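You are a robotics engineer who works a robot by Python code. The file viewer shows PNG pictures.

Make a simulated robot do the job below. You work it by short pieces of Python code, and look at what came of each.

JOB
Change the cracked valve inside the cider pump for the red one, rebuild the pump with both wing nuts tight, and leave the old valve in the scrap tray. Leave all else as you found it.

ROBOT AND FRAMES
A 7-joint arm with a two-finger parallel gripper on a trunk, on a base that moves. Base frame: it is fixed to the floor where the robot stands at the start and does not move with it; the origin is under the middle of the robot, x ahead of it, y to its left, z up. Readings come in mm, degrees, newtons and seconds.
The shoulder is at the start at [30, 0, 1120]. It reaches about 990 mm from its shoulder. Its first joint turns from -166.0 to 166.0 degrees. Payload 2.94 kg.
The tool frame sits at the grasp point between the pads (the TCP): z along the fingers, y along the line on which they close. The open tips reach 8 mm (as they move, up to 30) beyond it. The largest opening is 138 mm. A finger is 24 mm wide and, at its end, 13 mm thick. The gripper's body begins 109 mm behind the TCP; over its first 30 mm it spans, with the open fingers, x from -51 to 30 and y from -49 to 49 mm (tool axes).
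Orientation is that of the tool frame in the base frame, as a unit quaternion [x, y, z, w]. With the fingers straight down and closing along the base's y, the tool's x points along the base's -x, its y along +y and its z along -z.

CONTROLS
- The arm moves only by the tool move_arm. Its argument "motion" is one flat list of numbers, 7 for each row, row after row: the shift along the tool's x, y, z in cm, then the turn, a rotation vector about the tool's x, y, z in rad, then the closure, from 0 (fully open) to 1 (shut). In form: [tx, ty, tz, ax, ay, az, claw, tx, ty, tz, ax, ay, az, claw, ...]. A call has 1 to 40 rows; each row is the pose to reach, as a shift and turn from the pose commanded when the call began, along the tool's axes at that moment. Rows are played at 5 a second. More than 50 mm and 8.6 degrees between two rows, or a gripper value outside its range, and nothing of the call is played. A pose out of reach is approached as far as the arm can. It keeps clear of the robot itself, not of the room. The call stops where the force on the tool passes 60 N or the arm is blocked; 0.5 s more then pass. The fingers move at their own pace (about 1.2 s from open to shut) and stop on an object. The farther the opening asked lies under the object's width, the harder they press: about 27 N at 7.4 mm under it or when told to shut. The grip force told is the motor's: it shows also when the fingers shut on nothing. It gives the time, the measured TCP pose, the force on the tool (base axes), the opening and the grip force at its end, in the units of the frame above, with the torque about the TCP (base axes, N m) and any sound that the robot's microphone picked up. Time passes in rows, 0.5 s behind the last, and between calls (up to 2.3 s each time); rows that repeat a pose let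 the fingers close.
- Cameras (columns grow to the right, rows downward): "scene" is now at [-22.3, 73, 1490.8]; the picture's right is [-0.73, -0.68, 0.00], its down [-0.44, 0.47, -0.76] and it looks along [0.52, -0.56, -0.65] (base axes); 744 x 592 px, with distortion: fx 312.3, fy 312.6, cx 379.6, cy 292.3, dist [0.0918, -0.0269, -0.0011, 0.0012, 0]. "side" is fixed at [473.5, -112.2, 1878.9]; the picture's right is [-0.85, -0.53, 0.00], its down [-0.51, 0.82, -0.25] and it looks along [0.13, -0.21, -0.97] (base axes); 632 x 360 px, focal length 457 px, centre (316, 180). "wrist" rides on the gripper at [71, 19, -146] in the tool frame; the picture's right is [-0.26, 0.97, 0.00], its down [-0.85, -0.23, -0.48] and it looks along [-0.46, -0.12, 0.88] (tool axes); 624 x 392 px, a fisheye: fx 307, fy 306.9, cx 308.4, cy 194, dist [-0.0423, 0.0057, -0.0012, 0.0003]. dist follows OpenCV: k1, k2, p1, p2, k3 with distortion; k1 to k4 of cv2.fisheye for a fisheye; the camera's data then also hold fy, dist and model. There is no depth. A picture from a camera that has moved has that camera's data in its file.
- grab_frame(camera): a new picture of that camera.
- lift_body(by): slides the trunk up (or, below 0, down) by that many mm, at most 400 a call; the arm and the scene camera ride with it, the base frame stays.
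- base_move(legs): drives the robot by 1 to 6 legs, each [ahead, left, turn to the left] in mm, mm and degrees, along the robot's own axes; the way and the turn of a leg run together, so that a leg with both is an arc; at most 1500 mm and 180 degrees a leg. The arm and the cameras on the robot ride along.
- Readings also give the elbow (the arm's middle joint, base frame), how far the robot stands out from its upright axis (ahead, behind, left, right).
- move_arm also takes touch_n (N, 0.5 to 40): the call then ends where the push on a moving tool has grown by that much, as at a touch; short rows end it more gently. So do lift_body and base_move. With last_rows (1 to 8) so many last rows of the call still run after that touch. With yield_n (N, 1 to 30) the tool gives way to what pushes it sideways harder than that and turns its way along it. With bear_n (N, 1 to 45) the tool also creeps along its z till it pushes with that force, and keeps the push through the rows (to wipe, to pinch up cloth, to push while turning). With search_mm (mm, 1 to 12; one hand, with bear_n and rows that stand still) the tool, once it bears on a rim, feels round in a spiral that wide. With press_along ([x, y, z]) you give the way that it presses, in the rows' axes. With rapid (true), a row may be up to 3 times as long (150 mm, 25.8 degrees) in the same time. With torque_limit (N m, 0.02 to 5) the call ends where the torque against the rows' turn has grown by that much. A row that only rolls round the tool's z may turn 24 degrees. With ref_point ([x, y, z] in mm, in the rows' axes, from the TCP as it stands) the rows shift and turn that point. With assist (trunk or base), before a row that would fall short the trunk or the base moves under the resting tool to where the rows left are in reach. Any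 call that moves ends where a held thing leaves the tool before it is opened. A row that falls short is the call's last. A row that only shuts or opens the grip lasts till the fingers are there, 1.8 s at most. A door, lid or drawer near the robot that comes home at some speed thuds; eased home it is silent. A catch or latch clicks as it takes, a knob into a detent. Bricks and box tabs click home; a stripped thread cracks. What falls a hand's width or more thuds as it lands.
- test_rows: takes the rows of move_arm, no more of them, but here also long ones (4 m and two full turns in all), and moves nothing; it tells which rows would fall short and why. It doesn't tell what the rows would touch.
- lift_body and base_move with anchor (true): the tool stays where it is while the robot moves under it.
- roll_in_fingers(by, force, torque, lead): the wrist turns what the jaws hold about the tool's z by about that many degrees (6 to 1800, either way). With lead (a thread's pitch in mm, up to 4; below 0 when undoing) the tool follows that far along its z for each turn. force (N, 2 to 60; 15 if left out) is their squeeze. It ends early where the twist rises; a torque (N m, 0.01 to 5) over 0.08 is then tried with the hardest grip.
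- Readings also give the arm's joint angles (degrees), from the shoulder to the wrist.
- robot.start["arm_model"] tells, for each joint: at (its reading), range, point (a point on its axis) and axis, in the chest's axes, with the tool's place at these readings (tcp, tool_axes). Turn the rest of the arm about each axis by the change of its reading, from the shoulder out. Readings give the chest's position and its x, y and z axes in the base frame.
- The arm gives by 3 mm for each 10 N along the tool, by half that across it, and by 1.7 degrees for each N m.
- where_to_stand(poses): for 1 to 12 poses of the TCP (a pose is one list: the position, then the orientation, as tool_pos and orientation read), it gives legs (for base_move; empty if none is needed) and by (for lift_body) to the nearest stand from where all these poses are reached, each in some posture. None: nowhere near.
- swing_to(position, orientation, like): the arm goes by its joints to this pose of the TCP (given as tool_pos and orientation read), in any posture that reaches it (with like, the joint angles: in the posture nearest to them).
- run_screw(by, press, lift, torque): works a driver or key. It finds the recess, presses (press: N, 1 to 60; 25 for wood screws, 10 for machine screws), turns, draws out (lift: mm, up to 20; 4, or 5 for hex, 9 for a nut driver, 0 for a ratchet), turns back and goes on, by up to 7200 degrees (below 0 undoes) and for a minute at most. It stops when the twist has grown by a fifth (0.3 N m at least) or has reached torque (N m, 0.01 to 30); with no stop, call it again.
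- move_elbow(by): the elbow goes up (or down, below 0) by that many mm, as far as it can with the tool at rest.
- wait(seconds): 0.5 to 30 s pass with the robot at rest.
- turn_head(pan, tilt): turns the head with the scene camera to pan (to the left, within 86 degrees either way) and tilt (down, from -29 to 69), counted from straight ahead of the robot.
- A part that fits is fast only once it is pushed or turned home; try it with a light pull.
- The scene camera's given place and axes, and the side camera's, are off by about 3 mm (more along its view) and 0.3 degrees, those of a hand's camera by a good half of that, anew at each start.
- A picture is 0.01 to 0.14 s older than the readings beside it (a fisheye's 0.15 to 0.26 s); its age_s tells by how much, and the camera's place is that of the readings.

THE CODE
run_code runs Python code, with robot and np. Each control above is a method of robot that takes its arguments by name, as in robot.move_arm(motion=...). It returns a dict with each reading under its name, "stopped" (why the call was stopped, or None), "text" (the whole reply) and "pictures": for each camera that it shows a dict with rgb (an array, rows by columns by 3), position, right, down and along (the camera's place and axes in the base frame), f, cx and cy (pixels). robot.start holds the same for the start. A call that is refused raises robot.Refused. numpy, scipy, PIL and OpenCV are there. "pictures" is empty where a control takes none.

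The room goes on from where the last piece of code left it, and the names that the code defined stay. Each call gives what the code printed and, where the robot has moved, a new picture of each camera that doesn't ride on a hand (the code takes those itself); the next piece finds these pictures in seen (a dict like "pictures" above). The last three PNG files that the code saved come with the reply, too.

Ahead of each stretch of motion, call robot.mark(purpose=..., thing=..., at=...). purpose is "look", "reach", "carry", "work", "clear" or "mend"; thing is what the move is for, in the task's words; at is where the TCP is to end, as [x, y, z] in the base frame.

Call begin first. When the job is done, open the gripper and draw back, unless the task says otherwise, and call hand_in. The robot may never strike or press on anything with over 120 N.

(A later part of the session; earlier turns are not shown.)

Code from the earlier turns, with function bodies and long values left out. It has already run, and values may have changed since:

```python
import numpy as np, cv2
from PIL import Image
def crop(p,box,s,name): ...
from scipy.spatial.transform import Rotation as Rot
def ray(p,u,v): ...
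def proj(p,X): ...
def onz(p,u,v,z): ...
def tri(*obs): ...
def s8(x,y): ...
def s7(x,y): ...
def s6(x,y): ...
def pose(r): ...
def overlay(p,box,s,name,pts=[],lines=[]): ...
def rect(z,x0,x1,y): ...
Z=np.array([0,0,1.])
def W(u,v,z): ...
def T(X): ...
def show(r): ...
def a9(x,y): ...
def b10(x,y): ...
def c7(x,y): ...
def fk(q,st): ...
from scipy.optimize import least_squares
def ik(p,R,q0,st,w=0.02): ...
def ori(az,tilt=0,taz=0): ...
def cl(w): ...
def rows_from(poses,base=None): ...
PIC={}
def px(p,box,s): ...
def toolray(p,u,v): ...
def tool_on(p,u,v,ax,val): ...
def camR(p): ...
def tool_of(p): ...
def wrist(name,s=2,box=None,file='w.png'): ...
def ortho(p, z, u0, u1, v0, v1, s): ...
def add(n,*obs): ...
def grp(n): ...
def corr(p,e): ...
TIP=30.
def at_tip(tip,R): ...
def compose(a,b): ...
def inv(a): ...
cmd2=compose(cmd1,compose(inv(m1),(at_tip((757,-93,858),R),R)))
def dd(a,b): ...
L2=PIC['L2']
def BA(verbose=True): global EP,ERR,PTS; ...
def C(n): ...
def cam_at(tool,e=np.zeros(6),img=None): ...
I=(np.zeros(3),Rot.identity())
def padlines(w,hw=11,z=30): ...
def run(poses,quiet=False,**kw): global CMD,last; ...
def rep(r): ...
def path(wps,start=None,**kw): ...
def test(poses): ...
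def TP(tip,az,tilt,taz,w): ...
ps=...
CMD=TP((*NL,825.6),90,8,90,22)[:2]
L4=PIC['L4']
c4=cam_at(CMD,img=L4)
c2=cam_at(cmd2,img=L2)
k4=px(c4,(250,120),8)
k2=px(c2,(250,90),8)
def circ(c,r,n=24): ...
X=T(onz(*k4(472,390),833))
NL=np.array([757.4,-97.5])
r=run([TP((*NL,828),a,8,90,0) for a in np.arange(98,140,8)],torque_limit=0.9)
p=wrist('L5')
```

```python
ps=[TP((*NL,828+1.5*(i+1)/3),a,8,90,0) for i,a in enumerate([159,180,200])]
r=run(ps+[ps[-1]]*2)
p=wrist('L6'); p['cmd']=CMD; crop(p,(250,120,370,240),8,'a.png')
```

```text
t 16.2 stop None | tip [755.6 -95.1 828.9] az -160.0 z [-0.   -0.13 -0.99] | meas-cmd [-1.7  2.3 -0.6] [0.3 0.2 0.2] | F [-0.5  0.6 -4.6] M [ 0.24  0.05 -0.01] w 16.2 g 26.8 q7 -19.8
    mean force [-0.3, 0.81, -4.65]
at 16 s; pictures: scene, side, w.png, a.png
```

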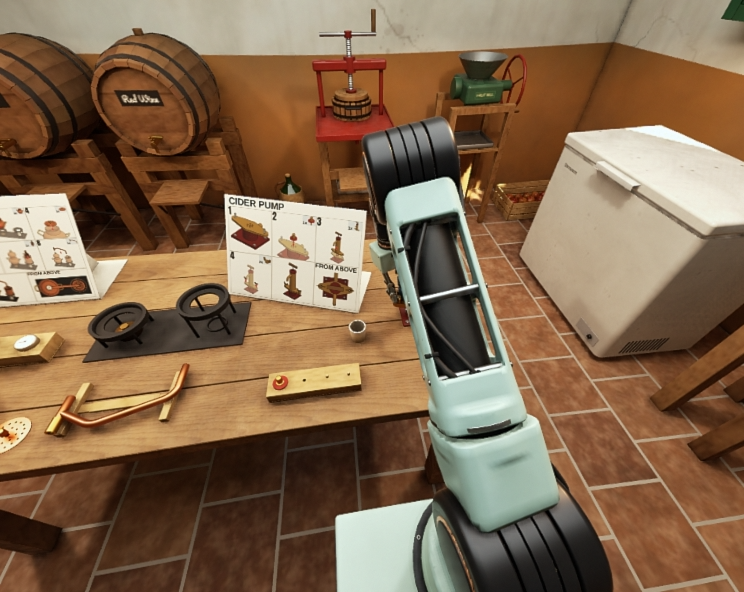

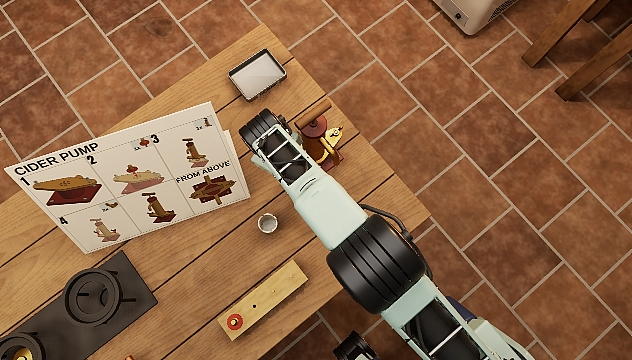

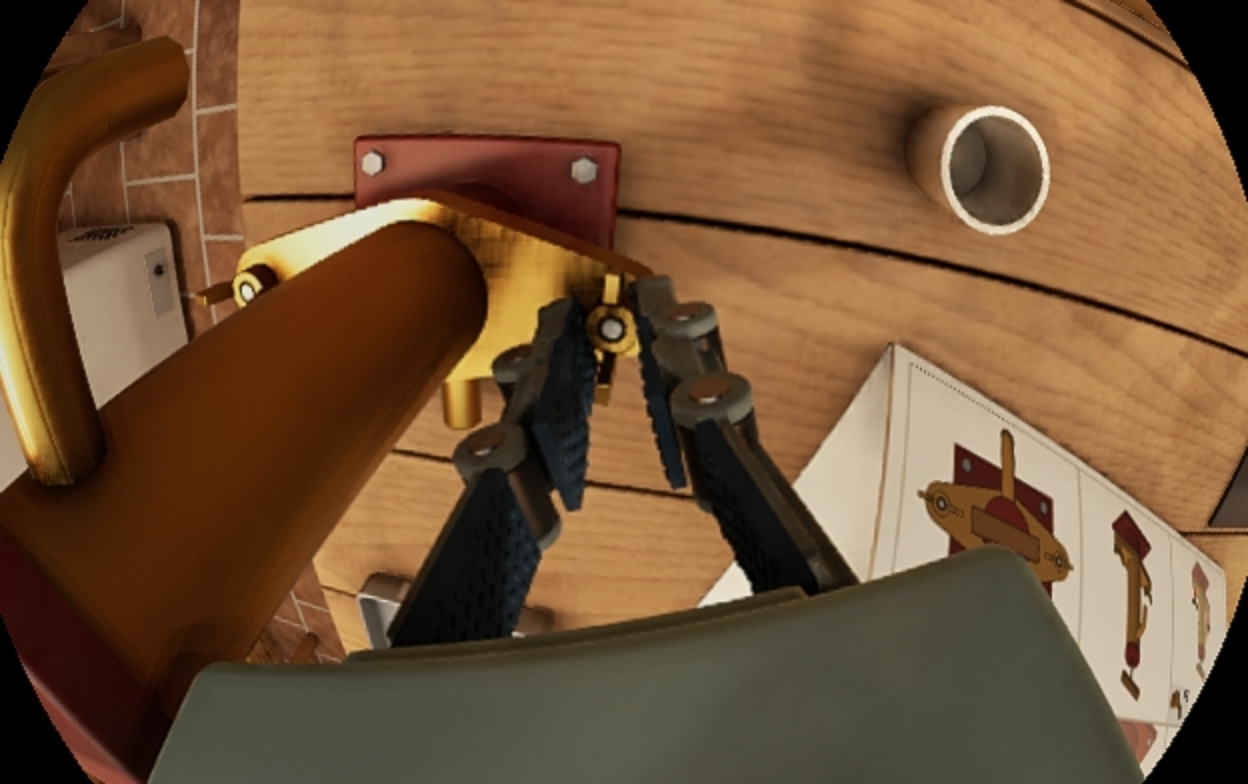

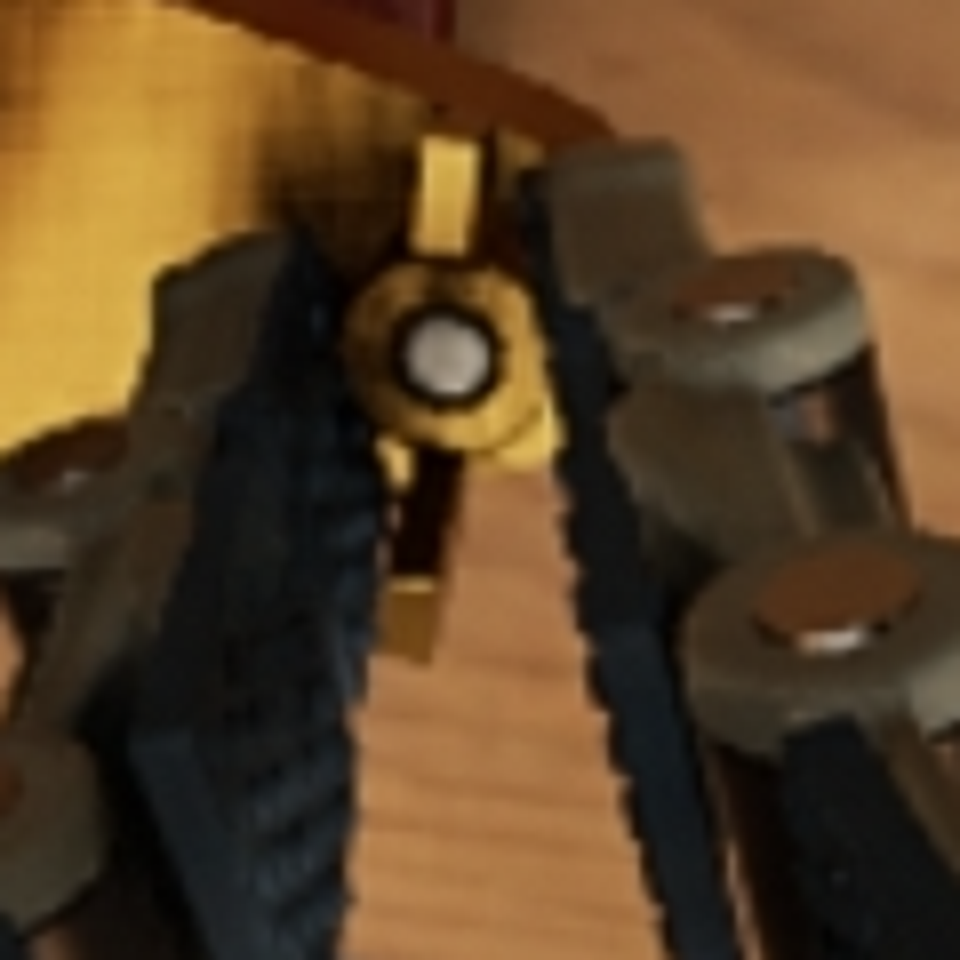

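```python
def back_rows(N,taz,a0,a1,z0,z1,zup,tilt=8,w=24):
    # open, lift over the wings while rolling from a0 to a1, and come down again
    s=np.sign(np.sin(np.radians(taz))); n=int(np.ceil(abs(a1-a0)/23.5))
    out=[TP((*N,z0),a0,tilt,taz,w),TP((N[0],N[1]+s*2,z0+(zup-z0)*.6),a0,tilt,taz,w)]
    for i in range(1,n+1):
        f=i/n; a=a0+(a1-a0)*f
        b=min(1,i/2,(n-i)/2+.25)
        z=zup if i<n else z1+(zup-z1)*.75
        out.append(TP((N[0],N[1]+s*(9*b if i<n else 1.5),z),a,tilt,taz,w))
    out+=[TP((*N,z1+(zup-z1)*.25),a1,tilt,taz,w),TP((*N,z1),a1,tilt,taz,w)]
    return out
def turn_rows(N,taz,a0,a1,z0,z1,tilt=8,step=23.5):
    n=int(np.ceil(abs(a1-a0)/step))
    return [TP((*N,z0+(z1-z0)*i/n),a0+(a1-a0)*i/n,tilt,taz,0) for i in range(1,n+1)]
ps=back_rows(NL,90,200,12,829.5,828.5,853)
r=run(ps+[TP((*NL,828.5),12,8,90,0)])
p=wrist('L7',file=None); p['cmd']=CMD; crop(p,(250,120,370,240),6,'a.png')
assert r['stopped'] is None and 14<r['gripper_width']<19
ps=turn_rows(NL,90,12,196,828.5,831)
r=run(ps+[ps[-1]]*2)
p=wrist('L8'); p['cmd']=CMD; crop(p,(250,120,370,240),8,'b.png')
```

```text
Traceback (most recent call last):
  File "code23", line 17, in <module>
    r=run(ps+[TP((*NL,828.5),12,8,90,0)])
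  File "code18", line 6, in run
    r=robot.move_arm(motion=rows_from(poses,CMD),**kw); last=r; state['claw']=poses[-1][2]; LOG.append({k:v for k,v in r.items() if k!='pictures'})
Refused: row 3 steps farther than a row can; nothing moved
at 16 s; pictures: scene, side
```

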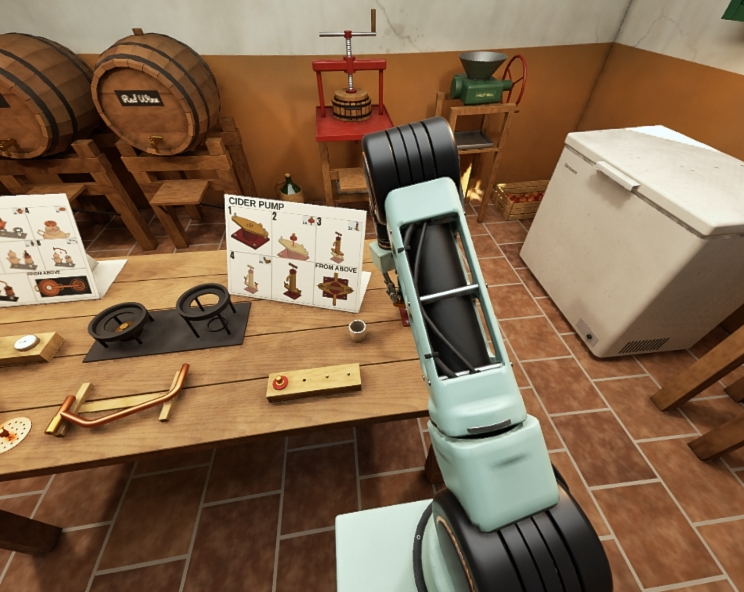

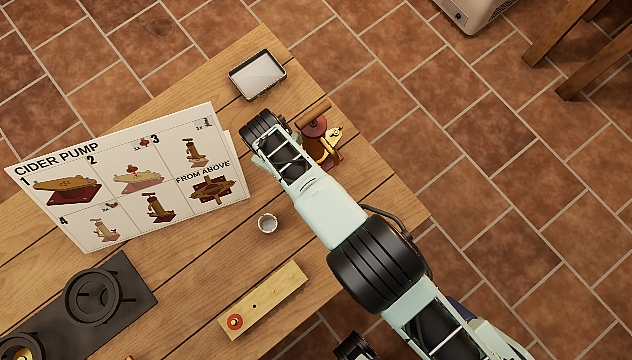

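```python
def back_rows(N,taz,a0,a1,z0,z1,zup,tilt=8,w=24):
    s=np.sign(np.sin(np.radians(taz))); d=np.sign(a1-a0)*8
    up=(N[0],N[1]+s*9,zup)
    out=[TP((*N,z0),a0,tilt,taz,w),TP((N[0],N[1]+s*1.5,z0+(zup-z0)*.55),a0+d*.5,tilt,taz,w),TP(up,a0+d*1.5,tilt,taz,w)]
    b0,b1=a0+d*1.5,a1-d*1.25; n=int(np.ceil(abs(b1-b0)/23.8))
    out+=[TP(up,b0+(b1-b0)*i/n,tilt,taz,w) for i in range(1,n+1)]
    out+=[TP((N[0],N[1]+s*1.5,z1+(zup-z1)*.65),a1-d*.25,tilt,taz,w),TP((*N,z1+(zup-z1)*.22),a1,tilt,taz,w),TP((*N,z1),a1,tilt,taz,w)]
    return out
ps=back_rows(NL,90,200,12,829.5,828.5,853)
r=run(ps+[TP((*NL,828.5),12,8,90,0)])
p=wrist('L7',file=None); p['cmd']=CMD; crop(p,(250,120,370,240),6,'a.png')
assert r['stopped'] is None and 14<r['gripper_width']<19
ps=turn_rows(NL,90,12,196,828.5,831)
r=run(ps+[ps[-1]]*2)
p=wrist('L8'); p['cmd']=CMD; crop(p,(250,120,370,240),8,'b.png')
```

```text
t 21.1 stop None | tip [754.5 -95.8 831.3] az 12.1 z [ 0.01 -0.14 -0.99] | meas-cmd [-3.1  1.6  2.8] [ 0.2 -0.3  0.2] | F [ 0.4 -0.4  1.7] M [-0.01 -0.01  0.03] w 17.0 g 26.9 q7 142.4
t 23.2 stop None | tip [755.6 -96.  830. ] az -163.7 z [ 0.   -0.13 -0.99] | meas-cmd [-1.9  1.3 -1. ] [ 0.5 -0.1  0.4] | F [2.6 0.6 0. ] M [ 0.2  -0.14  0.02] w 16.5 g 27.1 q7 -15.4
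    mean force [2.75, -0.86, -0.06]
at 23 s; pictures: scene, side, a.png, w.png, b.png
```

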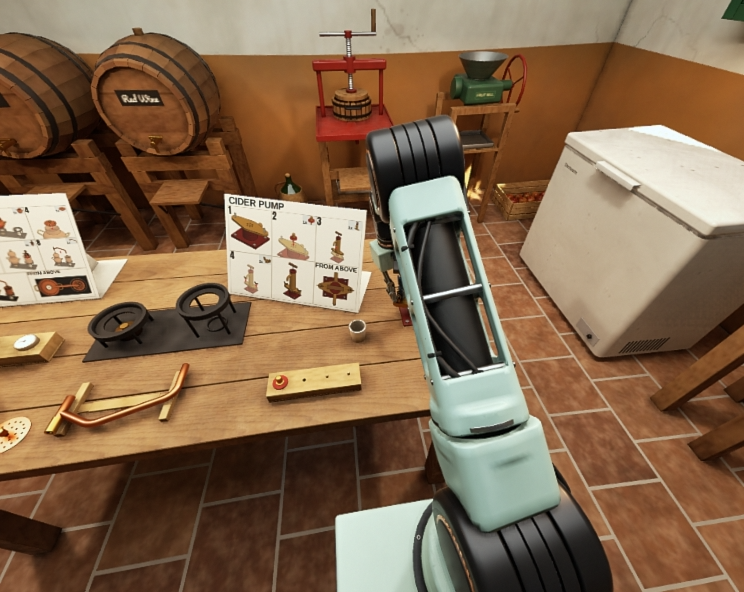

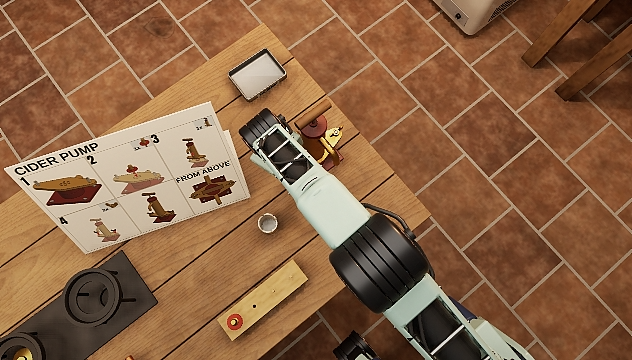

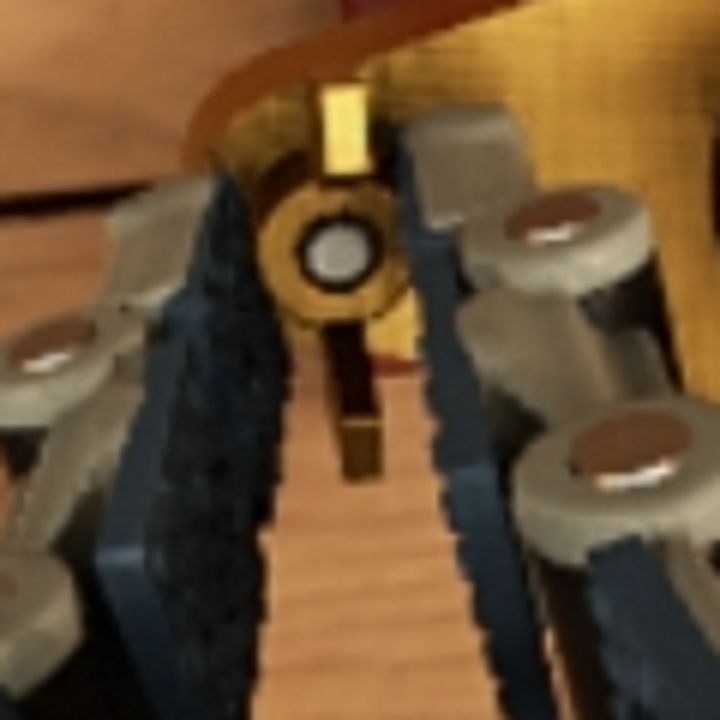

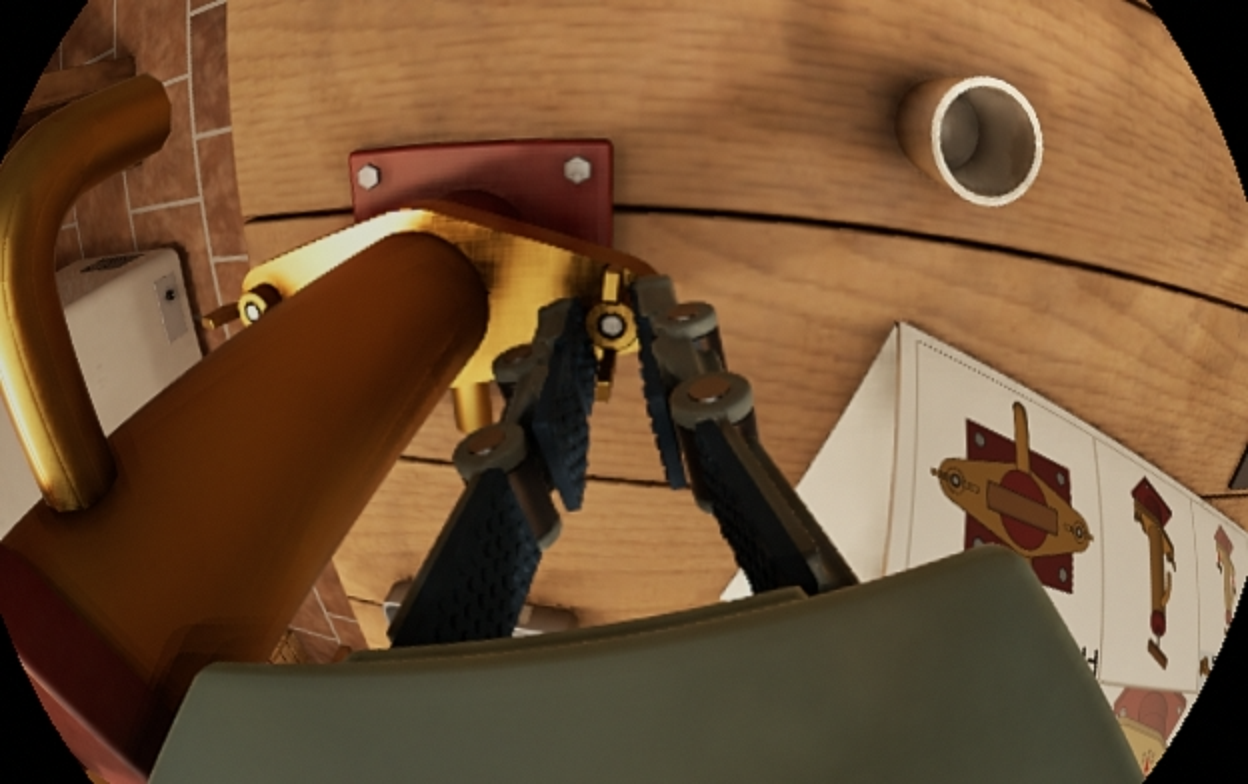

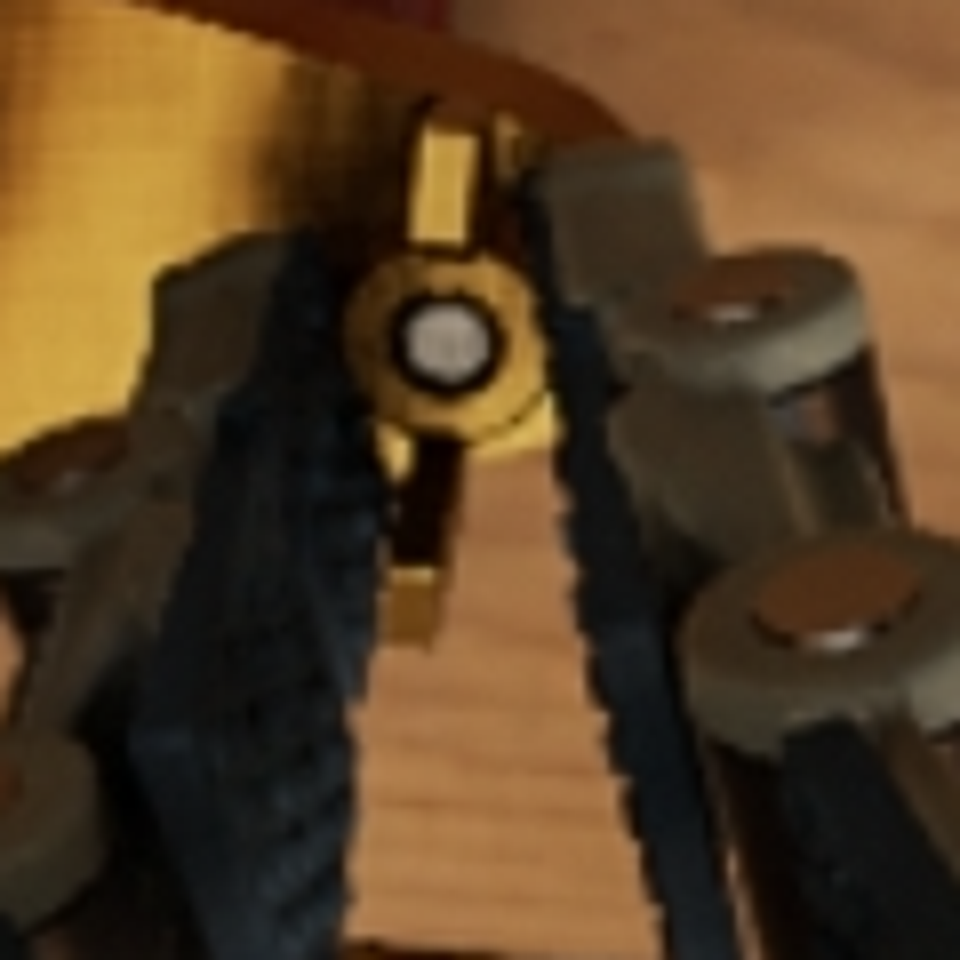

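```python
def cur_tip(): return T(CMD[0]+CMD[1].apply([0,0,TIP]))
def undo_stroke(N,taz,a_end,a_start,z,zup,name):
    ps=back_rows(N,taz,a_end,a_start,cur_tip()[2],z,zup)+[TP((*N,z),a_start,8,taz,0)]
    ps+=turn_rows(N,taz,a_start,a_end,z,z+.6)+[TP((*N,z+2.2),a_end,8,taz,0)]*3
    r=run(ps)
    p=wrist(name,file=None); p['cmd']=CMD
    return r,p
def strip(ps,box=(270,120,345,210),s=5,file='a.png'):
    Image.fromarray(np.hstack([np.array(Image.fromarray(p['rgb']).crop(box).resize(((box[2]-box[0])*s,(box[3]-box[1])*s),Image.BICUBIC)) for p in ps])).save(file)
pics=[PIC['L8']]; nL=1
for i in range(2):
    r,p=undo_stroke(NL,90,196 if i==0 else 200,14,828.7+.4*i,854+.6*i,'Lu%d'%nL) if i else (None,None)
    if i==0:
        z=828.7
        ps=back_rows(NL,90,196,14,831,z,854)+[TP((*NL,z),14,8,90,0)]+turn_rows(NL,90,14,200,z,z+.6)+[TP((*NL,z+2.2),200,8,90,0)]*3
        r=run(ps); p=wrist('Lu1',file=None); p['cmd']=CMD
    nL+=1; pics.append(p)
    if r['stopped'] or r['mean force'][2]>-2: break
strip(pics)
```

```text
t 29.3 stop None | tip [756.5 -95.7 829.5] az -159.8 z [ 0.   -0.13 -0.99] | meas-cmd [-1.   1.6 -1.4] [ 0.5 -0.1  0.3] | F [ 3.3  1.6 -1.7] M [ 0.28 -0.13  0.01] w 16.5 g 27.0 q7 -18.8
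    mean force [4.13, 0.63, -2.76]
t 35.9 stop None | tip [756.  -96.1 830.2] az -160.1 z [-0.   -0.13 -0.99] | meas-cmd [-1.3  1.3 -1.1] [0.3 0.2 0.1] | F [ 0.6 -0.3 -3.4] M [ 0.18 -0.02  0.05] w 16.5 g 26.9 q7 -17.3
    mean force [0.41, -0.73, -1.76]
at 36 s; pictures: scene, side, a.png
```

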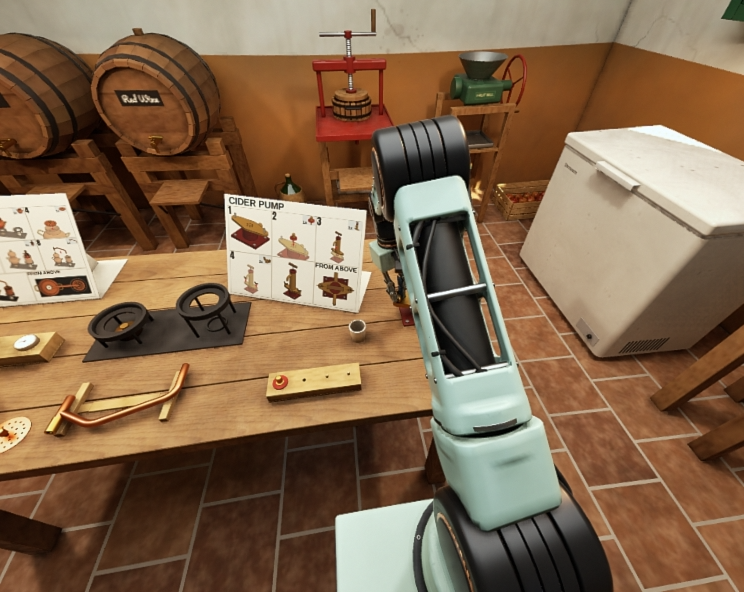

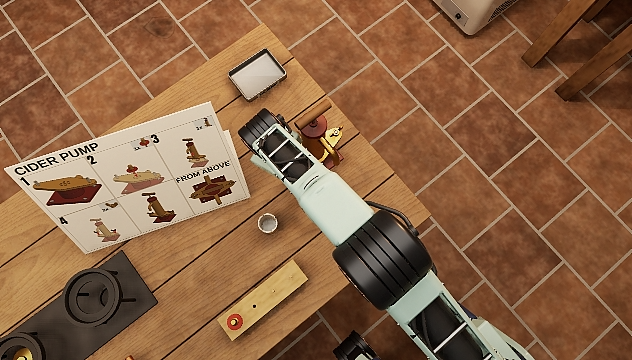

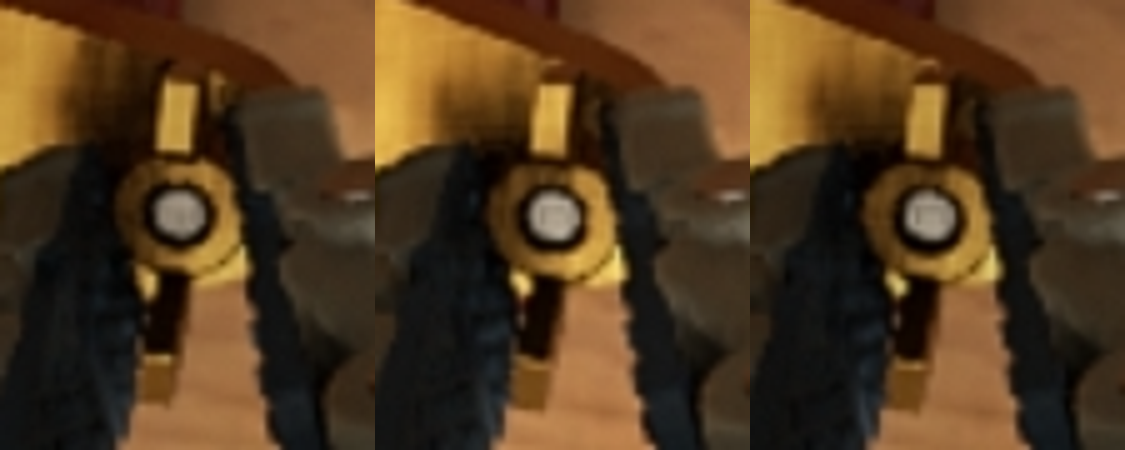

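```python
def undo_stroke(N,taz,a_end,a_start,z,zup,name):
    ps=back_rows(N,taz,a_end,a_start,cur_tip()[2],z,zup)+[TP((*N,z),a_start,8,taz,0)]
    ps+=turn_rows(N,taz,a_start,a_end,z,z+.6)+[TP((*N,z+3),a_end,8,taz,0)]*3
    r=run(ps)
    p=wrist(name,file=None); p['cmd']=CMD
    return r,p
for i in range(2):
    r,p=undo_stroke(NL,90,200,14,829.2+.4*i,855+.5*i,'Lu%d'%nL)
    nL+=1; pics.append(p)
    if r['stopped'] or r['mean force'][2]>-2: break
strip(pics[-3:])
```

```text
t 42.0 stop None | tip [756.6 -95.7 831.4] az -159.6 z [ 0.   -0.13 -0.99] | meas-cmd [-0.9  1.5 -0.7] [ 0.6 -0.2  0.6] | F [ 3.1  3.5 -3.9] M [ 0.25 -0.08 -0.04] w 16.5 g 27.0 q7 -17.3
    mean force [4.69, 1.94, -4.18]
t 48.6 stop None | tip [756.7 -95.6 831.3] az -159.8 z [ 0.   -0.13 -0.99] | meas-cmd [-0.8  1.5 -1.2] [ 0.7 -0.1  0.3] | F [ 3.8  3.1 -4.6] M [ 0.35 -0.07 -0.01] w 16.5 g 26.9 q7 -15.7
    mean force [4.88, 2.18, -4.26]
at 49 s; pictures: scene, side, a.png
```

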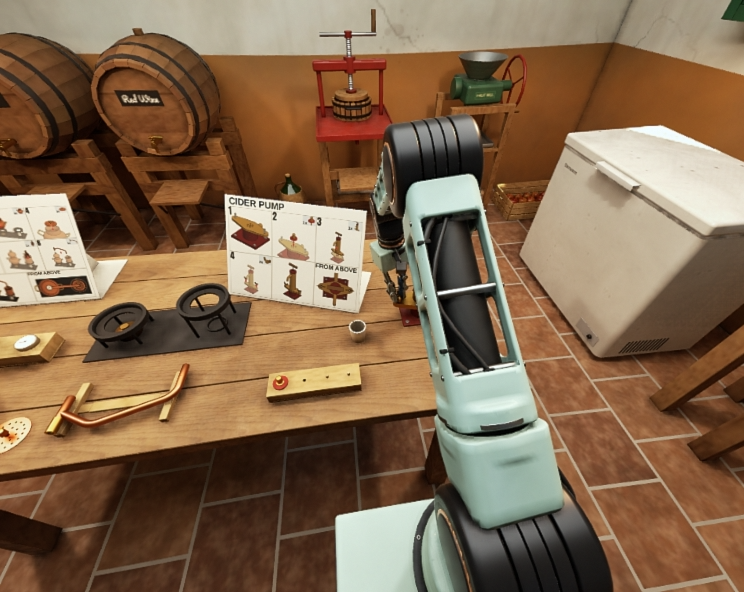

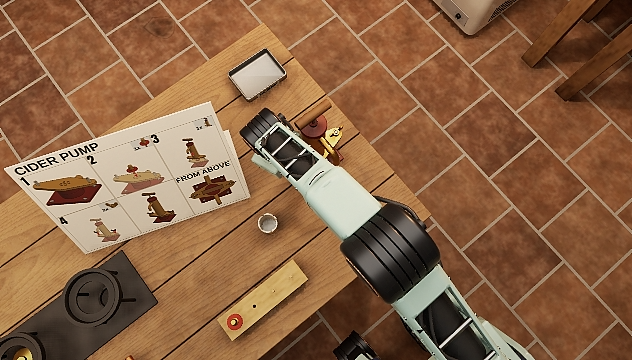

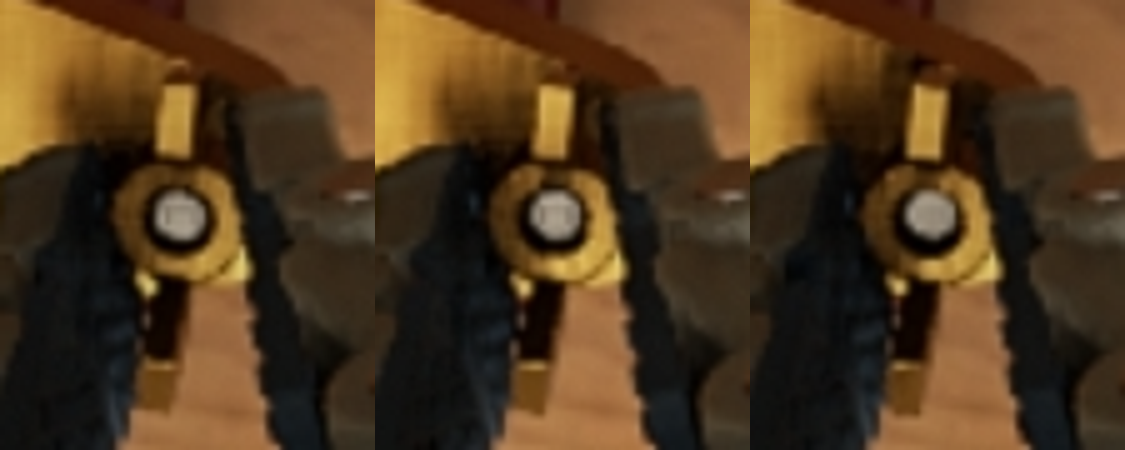

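```python
NL=np.array([757.7,-97.1])
for i in range(3):
    r,p=undo_stroke(NL,90,200,14,830.1+.5*i,856+.5*i,'Lu%d'%nL)
    nL+=1; pics.append(p)
    if r['stopped'] or r['mean force'][2]>-2: break
strip(pics[-4:])
```

```text
t 55.0 stop None | tip [755.  -96.3 832.6] az -160.1 z [-0.   -0.13 -0.99] | meas-cmd [-2.6  0.6 -0.5] [0.4 0.1 0.1] | F [ 0.2  2.4 -4.2] M [ 0.26 -0.06  0.01] w 16.5 g 26.8 q7 -14.0
    mean force [1.11, 2.15, -4.63]
t 61.3 stop None | tip [755.8 -95.1 831.8] az -159.7 z [ 0.   -0.13 -0.99] | meas-cmd [-1.9  1.7 -1.8] [0.6 0.1 0.4] | F [-0.2  2.  -4.6] M [0.31 0.02 0.02] w 16.8 g 26.7 q7 -12.8
    mean force [1.09, 0.94, -4.09]
t 67.7 stop None | tip [756.8 -95.4 833.9] az -159.5 z [ 0.   -0.13 -0.99] | meas-cmd [-1.   1.5 -0.2] [ 0.4 -0.1  0.7] | F [ 2.1  2.3 -2.8] M [ 0.15 -0.09  0.01] w 16.2 g 27.0 q7 -11.7
    mean force [2.94, 1.05, -2.37]
at 68 s; pictures: scene, side, a.png
```

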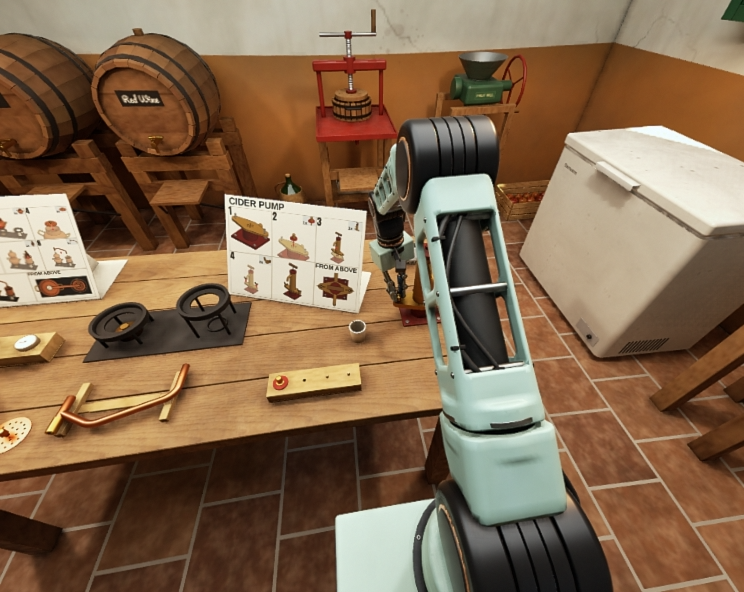

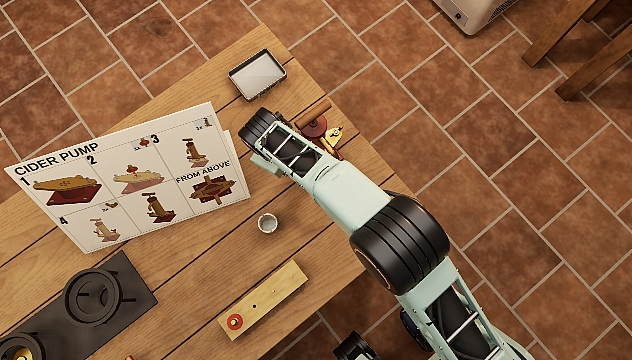

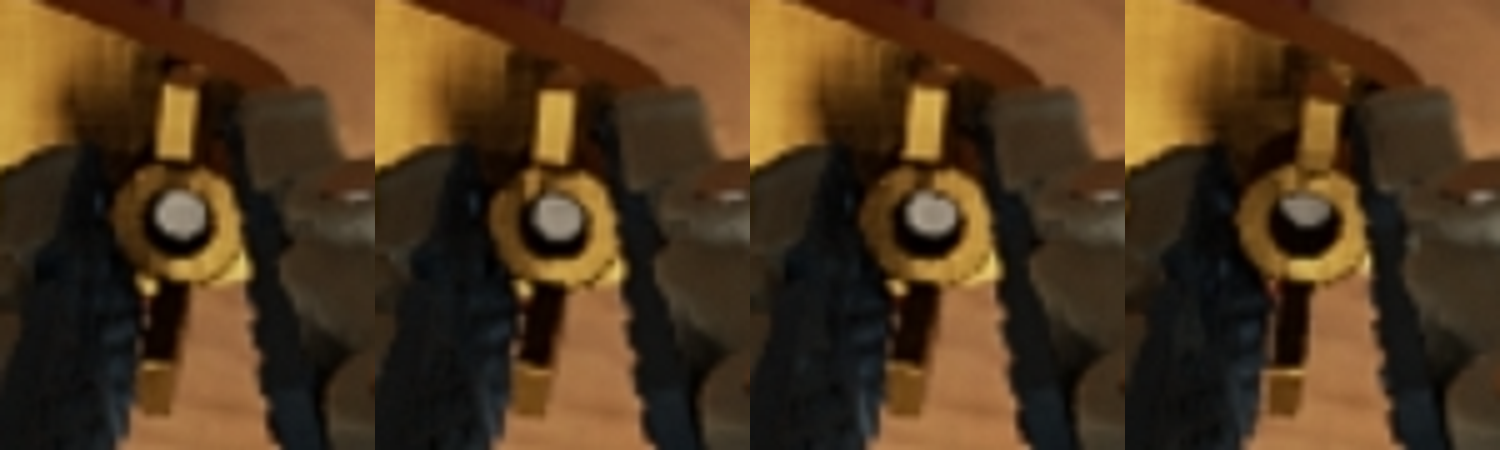

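```python
robot.mark(purpose='carry',thing='left wing nut',at=W(556,116,825).tolist())
t0=cur_tip()
ps=[TP((t0[0]+.2,t0[1]+.2+dz*.1,t0[2]+dz),200,8,90,0) for dz in (2,4.5,7.5,11,15)]
r=run(ps,touch_n=12)
p=wrist('Lfree'); p['cmd']=CMD; crop(p,(250,120,370,240),8,'a.png')
```

```text
t 69.1 stop None | tip [755.4 -93.2 851.5] az -160.1 z [-0.01 -0.14 -0.99] | meas-cmd [-2.4  2.1  2.4] [0.2 0.3 0.1] | F [-0.3  0.2 -0.2] M [-0.    0.03  0.  ] w 16.2 g 27.3 q7 -11.4
at 69 s; pictures: scene, side, w.png, a.png
```

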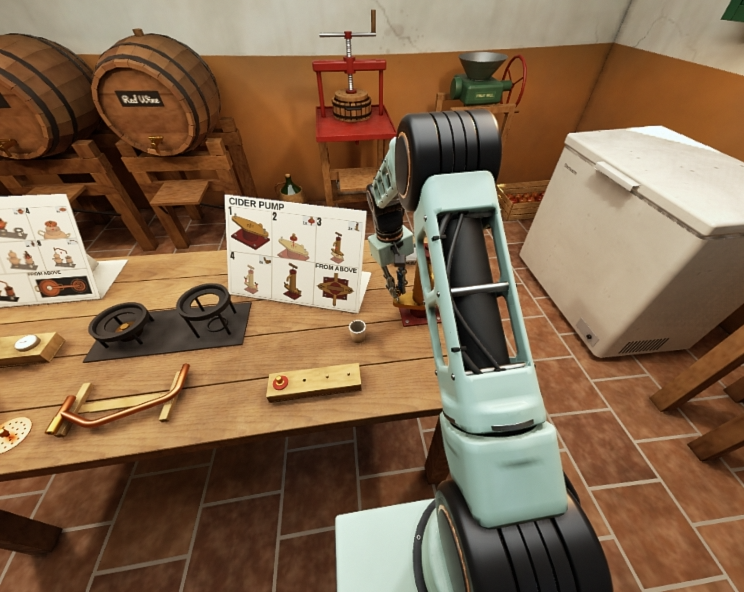

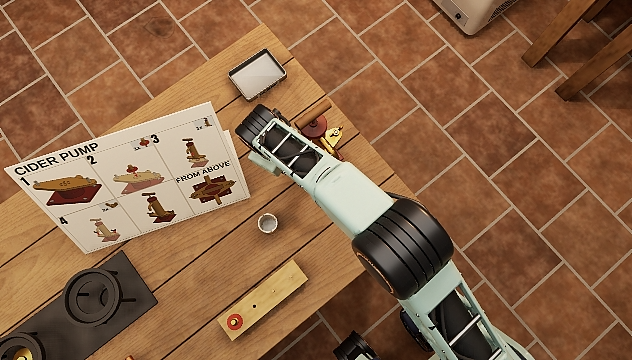

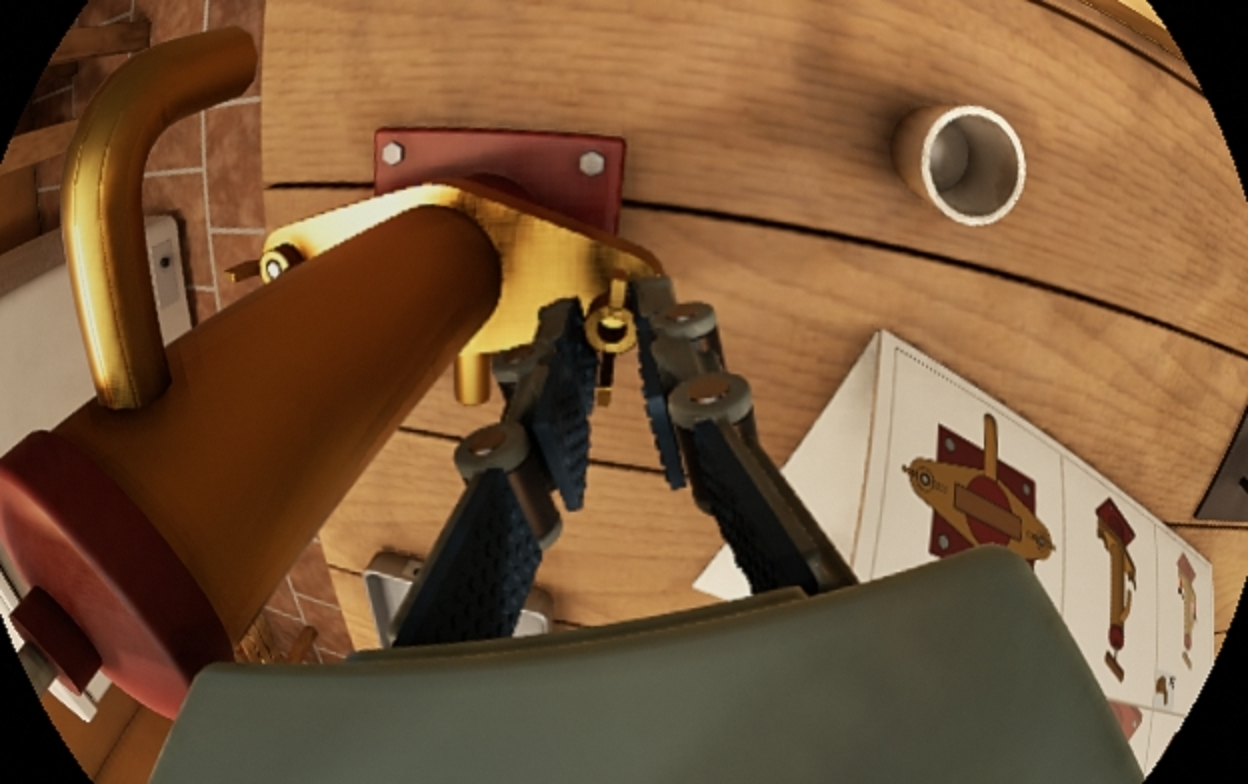

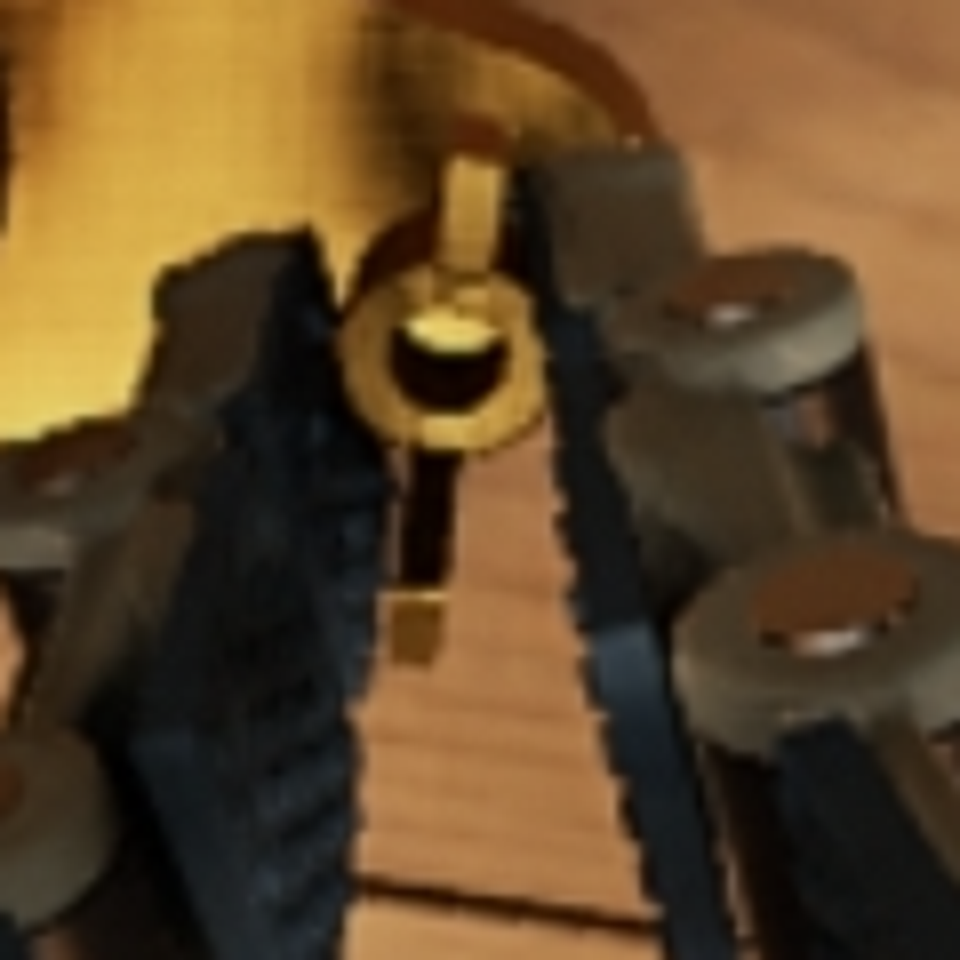

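```python
def nut_model():
    return {'top':np.array([0,0,0.]),'w+':np.array([18.4,0,5.]),'w-':np.array([-18.4,0,5.])}
def nut_lines():
    a=np.linspace(0,2*np.pi,25);c=np.stack([np.cos(a),np.sin(a),0*a],1)
    L=[c*8.2,c*4.3,c*8.2-[0,0,10],c*4.3-[0,0,10]]
    for s in(1,-1): L.append(np.array([[s*8,1.8,0],[s*18.4,1.8,5],[s*18.4,-1.8,5],[s*8,-1.8,0]]))
    return L
Rflip=Rot.from_rotvec([np.pi,0,0])
def fit_nut(p,obs,z0=23,prior=(0,0),file='a.png'):
    c=cam_at(I,img=p);M=nut_model();k=px(c,(250,120),8)
    def P(x): return x[:3],Rot.from_euler('zyx',x[3:][::-1],degrees=True)*Rflip
    def f(x):
        t,R=P(x); o=[(proj(c,t+R.apply(M[n]))[0]-k(*q)[1:])/.25 for n,q in obs.items()]
        return np.r_[np.ravel(o),(x[2]-z0)/1.5,x[1]/1.,(x[3]-prior[0])/3,(x[4]-prior[1])/5]
    s=least_squares(f,[0,0,z0,0,0,20]);t,R=P(s.x)
    overlay(c,(270,125,345,215),10,file,[],[t+R.apply(l) for l in nut_lines()])
    print('hub top',t,'axis(up) in tool',R.apply([0,0,1]),'euler',s.x[3:],'res',s.fun.round(1)); return t,R
tN,RN=fit_nut(PIC['Lfree'],{'top':(447,357),'w+':(474,155),'w-':(416,597)})
PIC['Lfree']['cmd']=CMD
crop(PIC['L6'],(90,120,160,170),12,'b.png'); crop(PIC['Lfree'],(100,110,170,160),12,'c.png')
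```

```text
hub top [ 1.59 -0.04 23.22] axis(up) in tool [-0.03 -0.04 -1.  ] euler [-2.1   1.7  22.18] res [-0.3 -0.   0.2 -0.1  0.2  0.1  0.1 -0.  -0.7  0.3]
at 69 s; pictures: a.png, b.png, c.png
```

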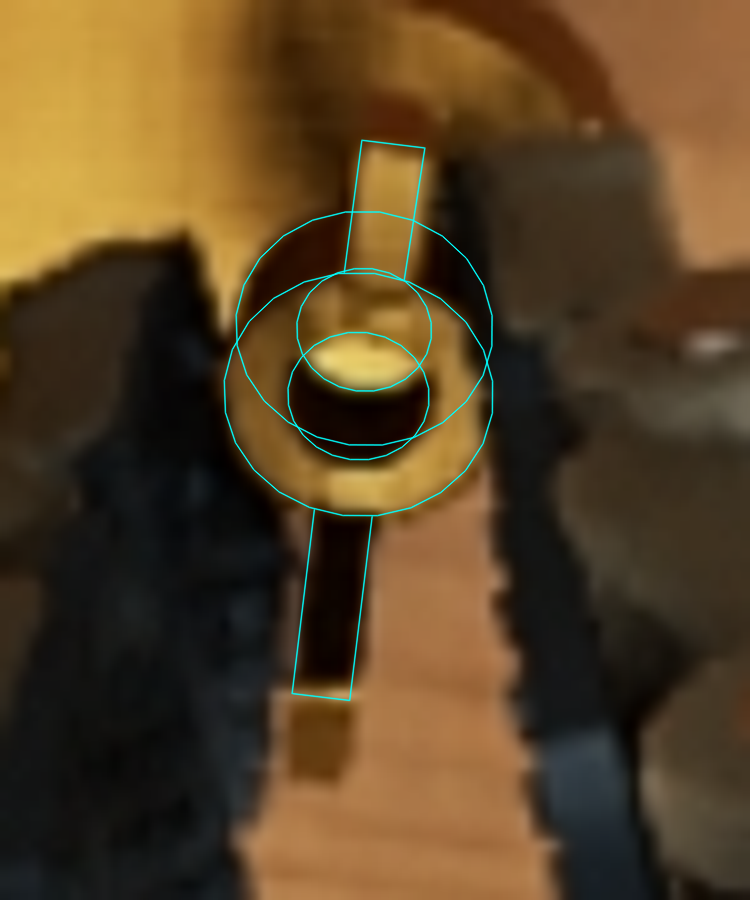

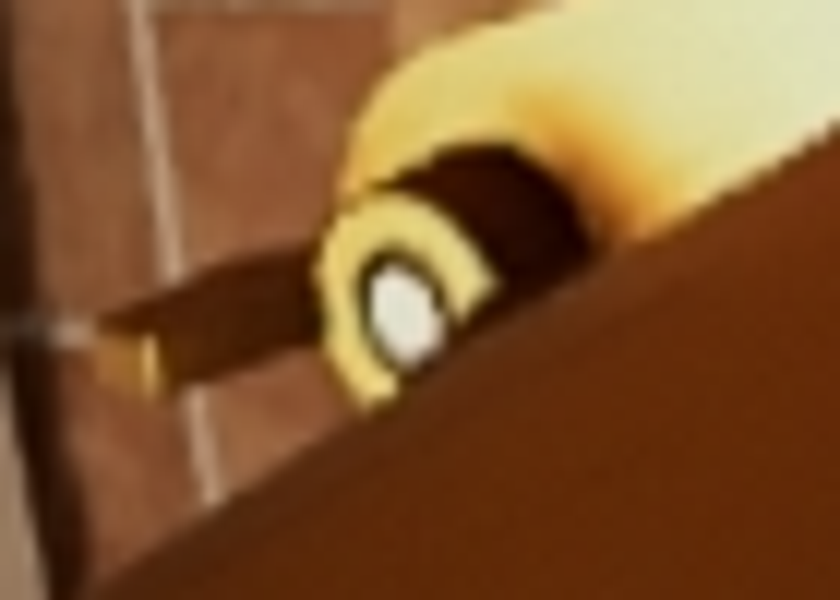

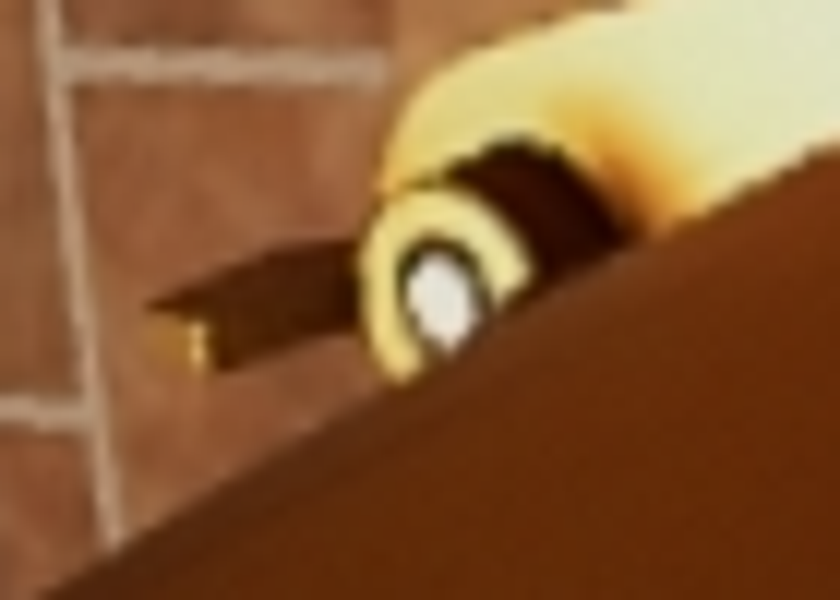

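```python
for nm,box,q in [('L6',(90,120),(405,315)),('Lfree',(100,110),(441,300))]:
    c=cam_at(PIC[nm]['cmd'],img=PIC[nm]); print('right stud',T(onz(*px(c,box,12)(*q),834.5)))
def align(axis_tool,az):
    # tool orientation with x at azimuth az such that axis_tool points straight up
    R=ori(az); a=R.apply(axis_tool); v=np.cross(a,Z); return Rot.from_rotvec(v/np.linalg.norm(v)*np.arcsin(np.linalg.norm(v)))*R
def held(pt_tool,R,target,w=0): return (W(*target)-R.apply(pt_tool),R,cl(w))
bot=tN+RN.apply([0,0,-10]); Rp=align(RN.apply([0,0,1]),200)
PEG2=np.array([557.6,63.2]);PEG1=np.array([557.7,114.4])
off=-22*np.array([np.cos(np.radians(200)),np.sin(np.radians(200))])
ps=path([TP((735,-55,868),200,7,90,0),held(bot,Rp,(630,40,852)),held(bot,Rp,(*(PEG2+off),814))],vmax=35)
print(len(ps)); r=run(ps)
p=wrist('P2'); p['cmd']=CMD
c=cam_at(CMD,img=p); overlay(c,(250,80,370,200),8,'a.png',[W(*PEG2,799.5)])
```

```text
right stud [ 758.05 -239.2   834.5 ]
right stud [ 755.98 -238.25  834.5 ]
8
t 71.1 stop None | tip [578.3  71.6 818.3] az -160.0 z [ 0.04 -0.03 -1.  ] | meas-cmd [-1.6  0.5  1.1] [-0.1  0.2 -0. ] | F [-0.2  0.5 -0.5] M [-0.    0.01  0.02] w 16.2 g 27.0 q7 8.6
at 71 s; pictures: scene, side, w.png, a.png
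```

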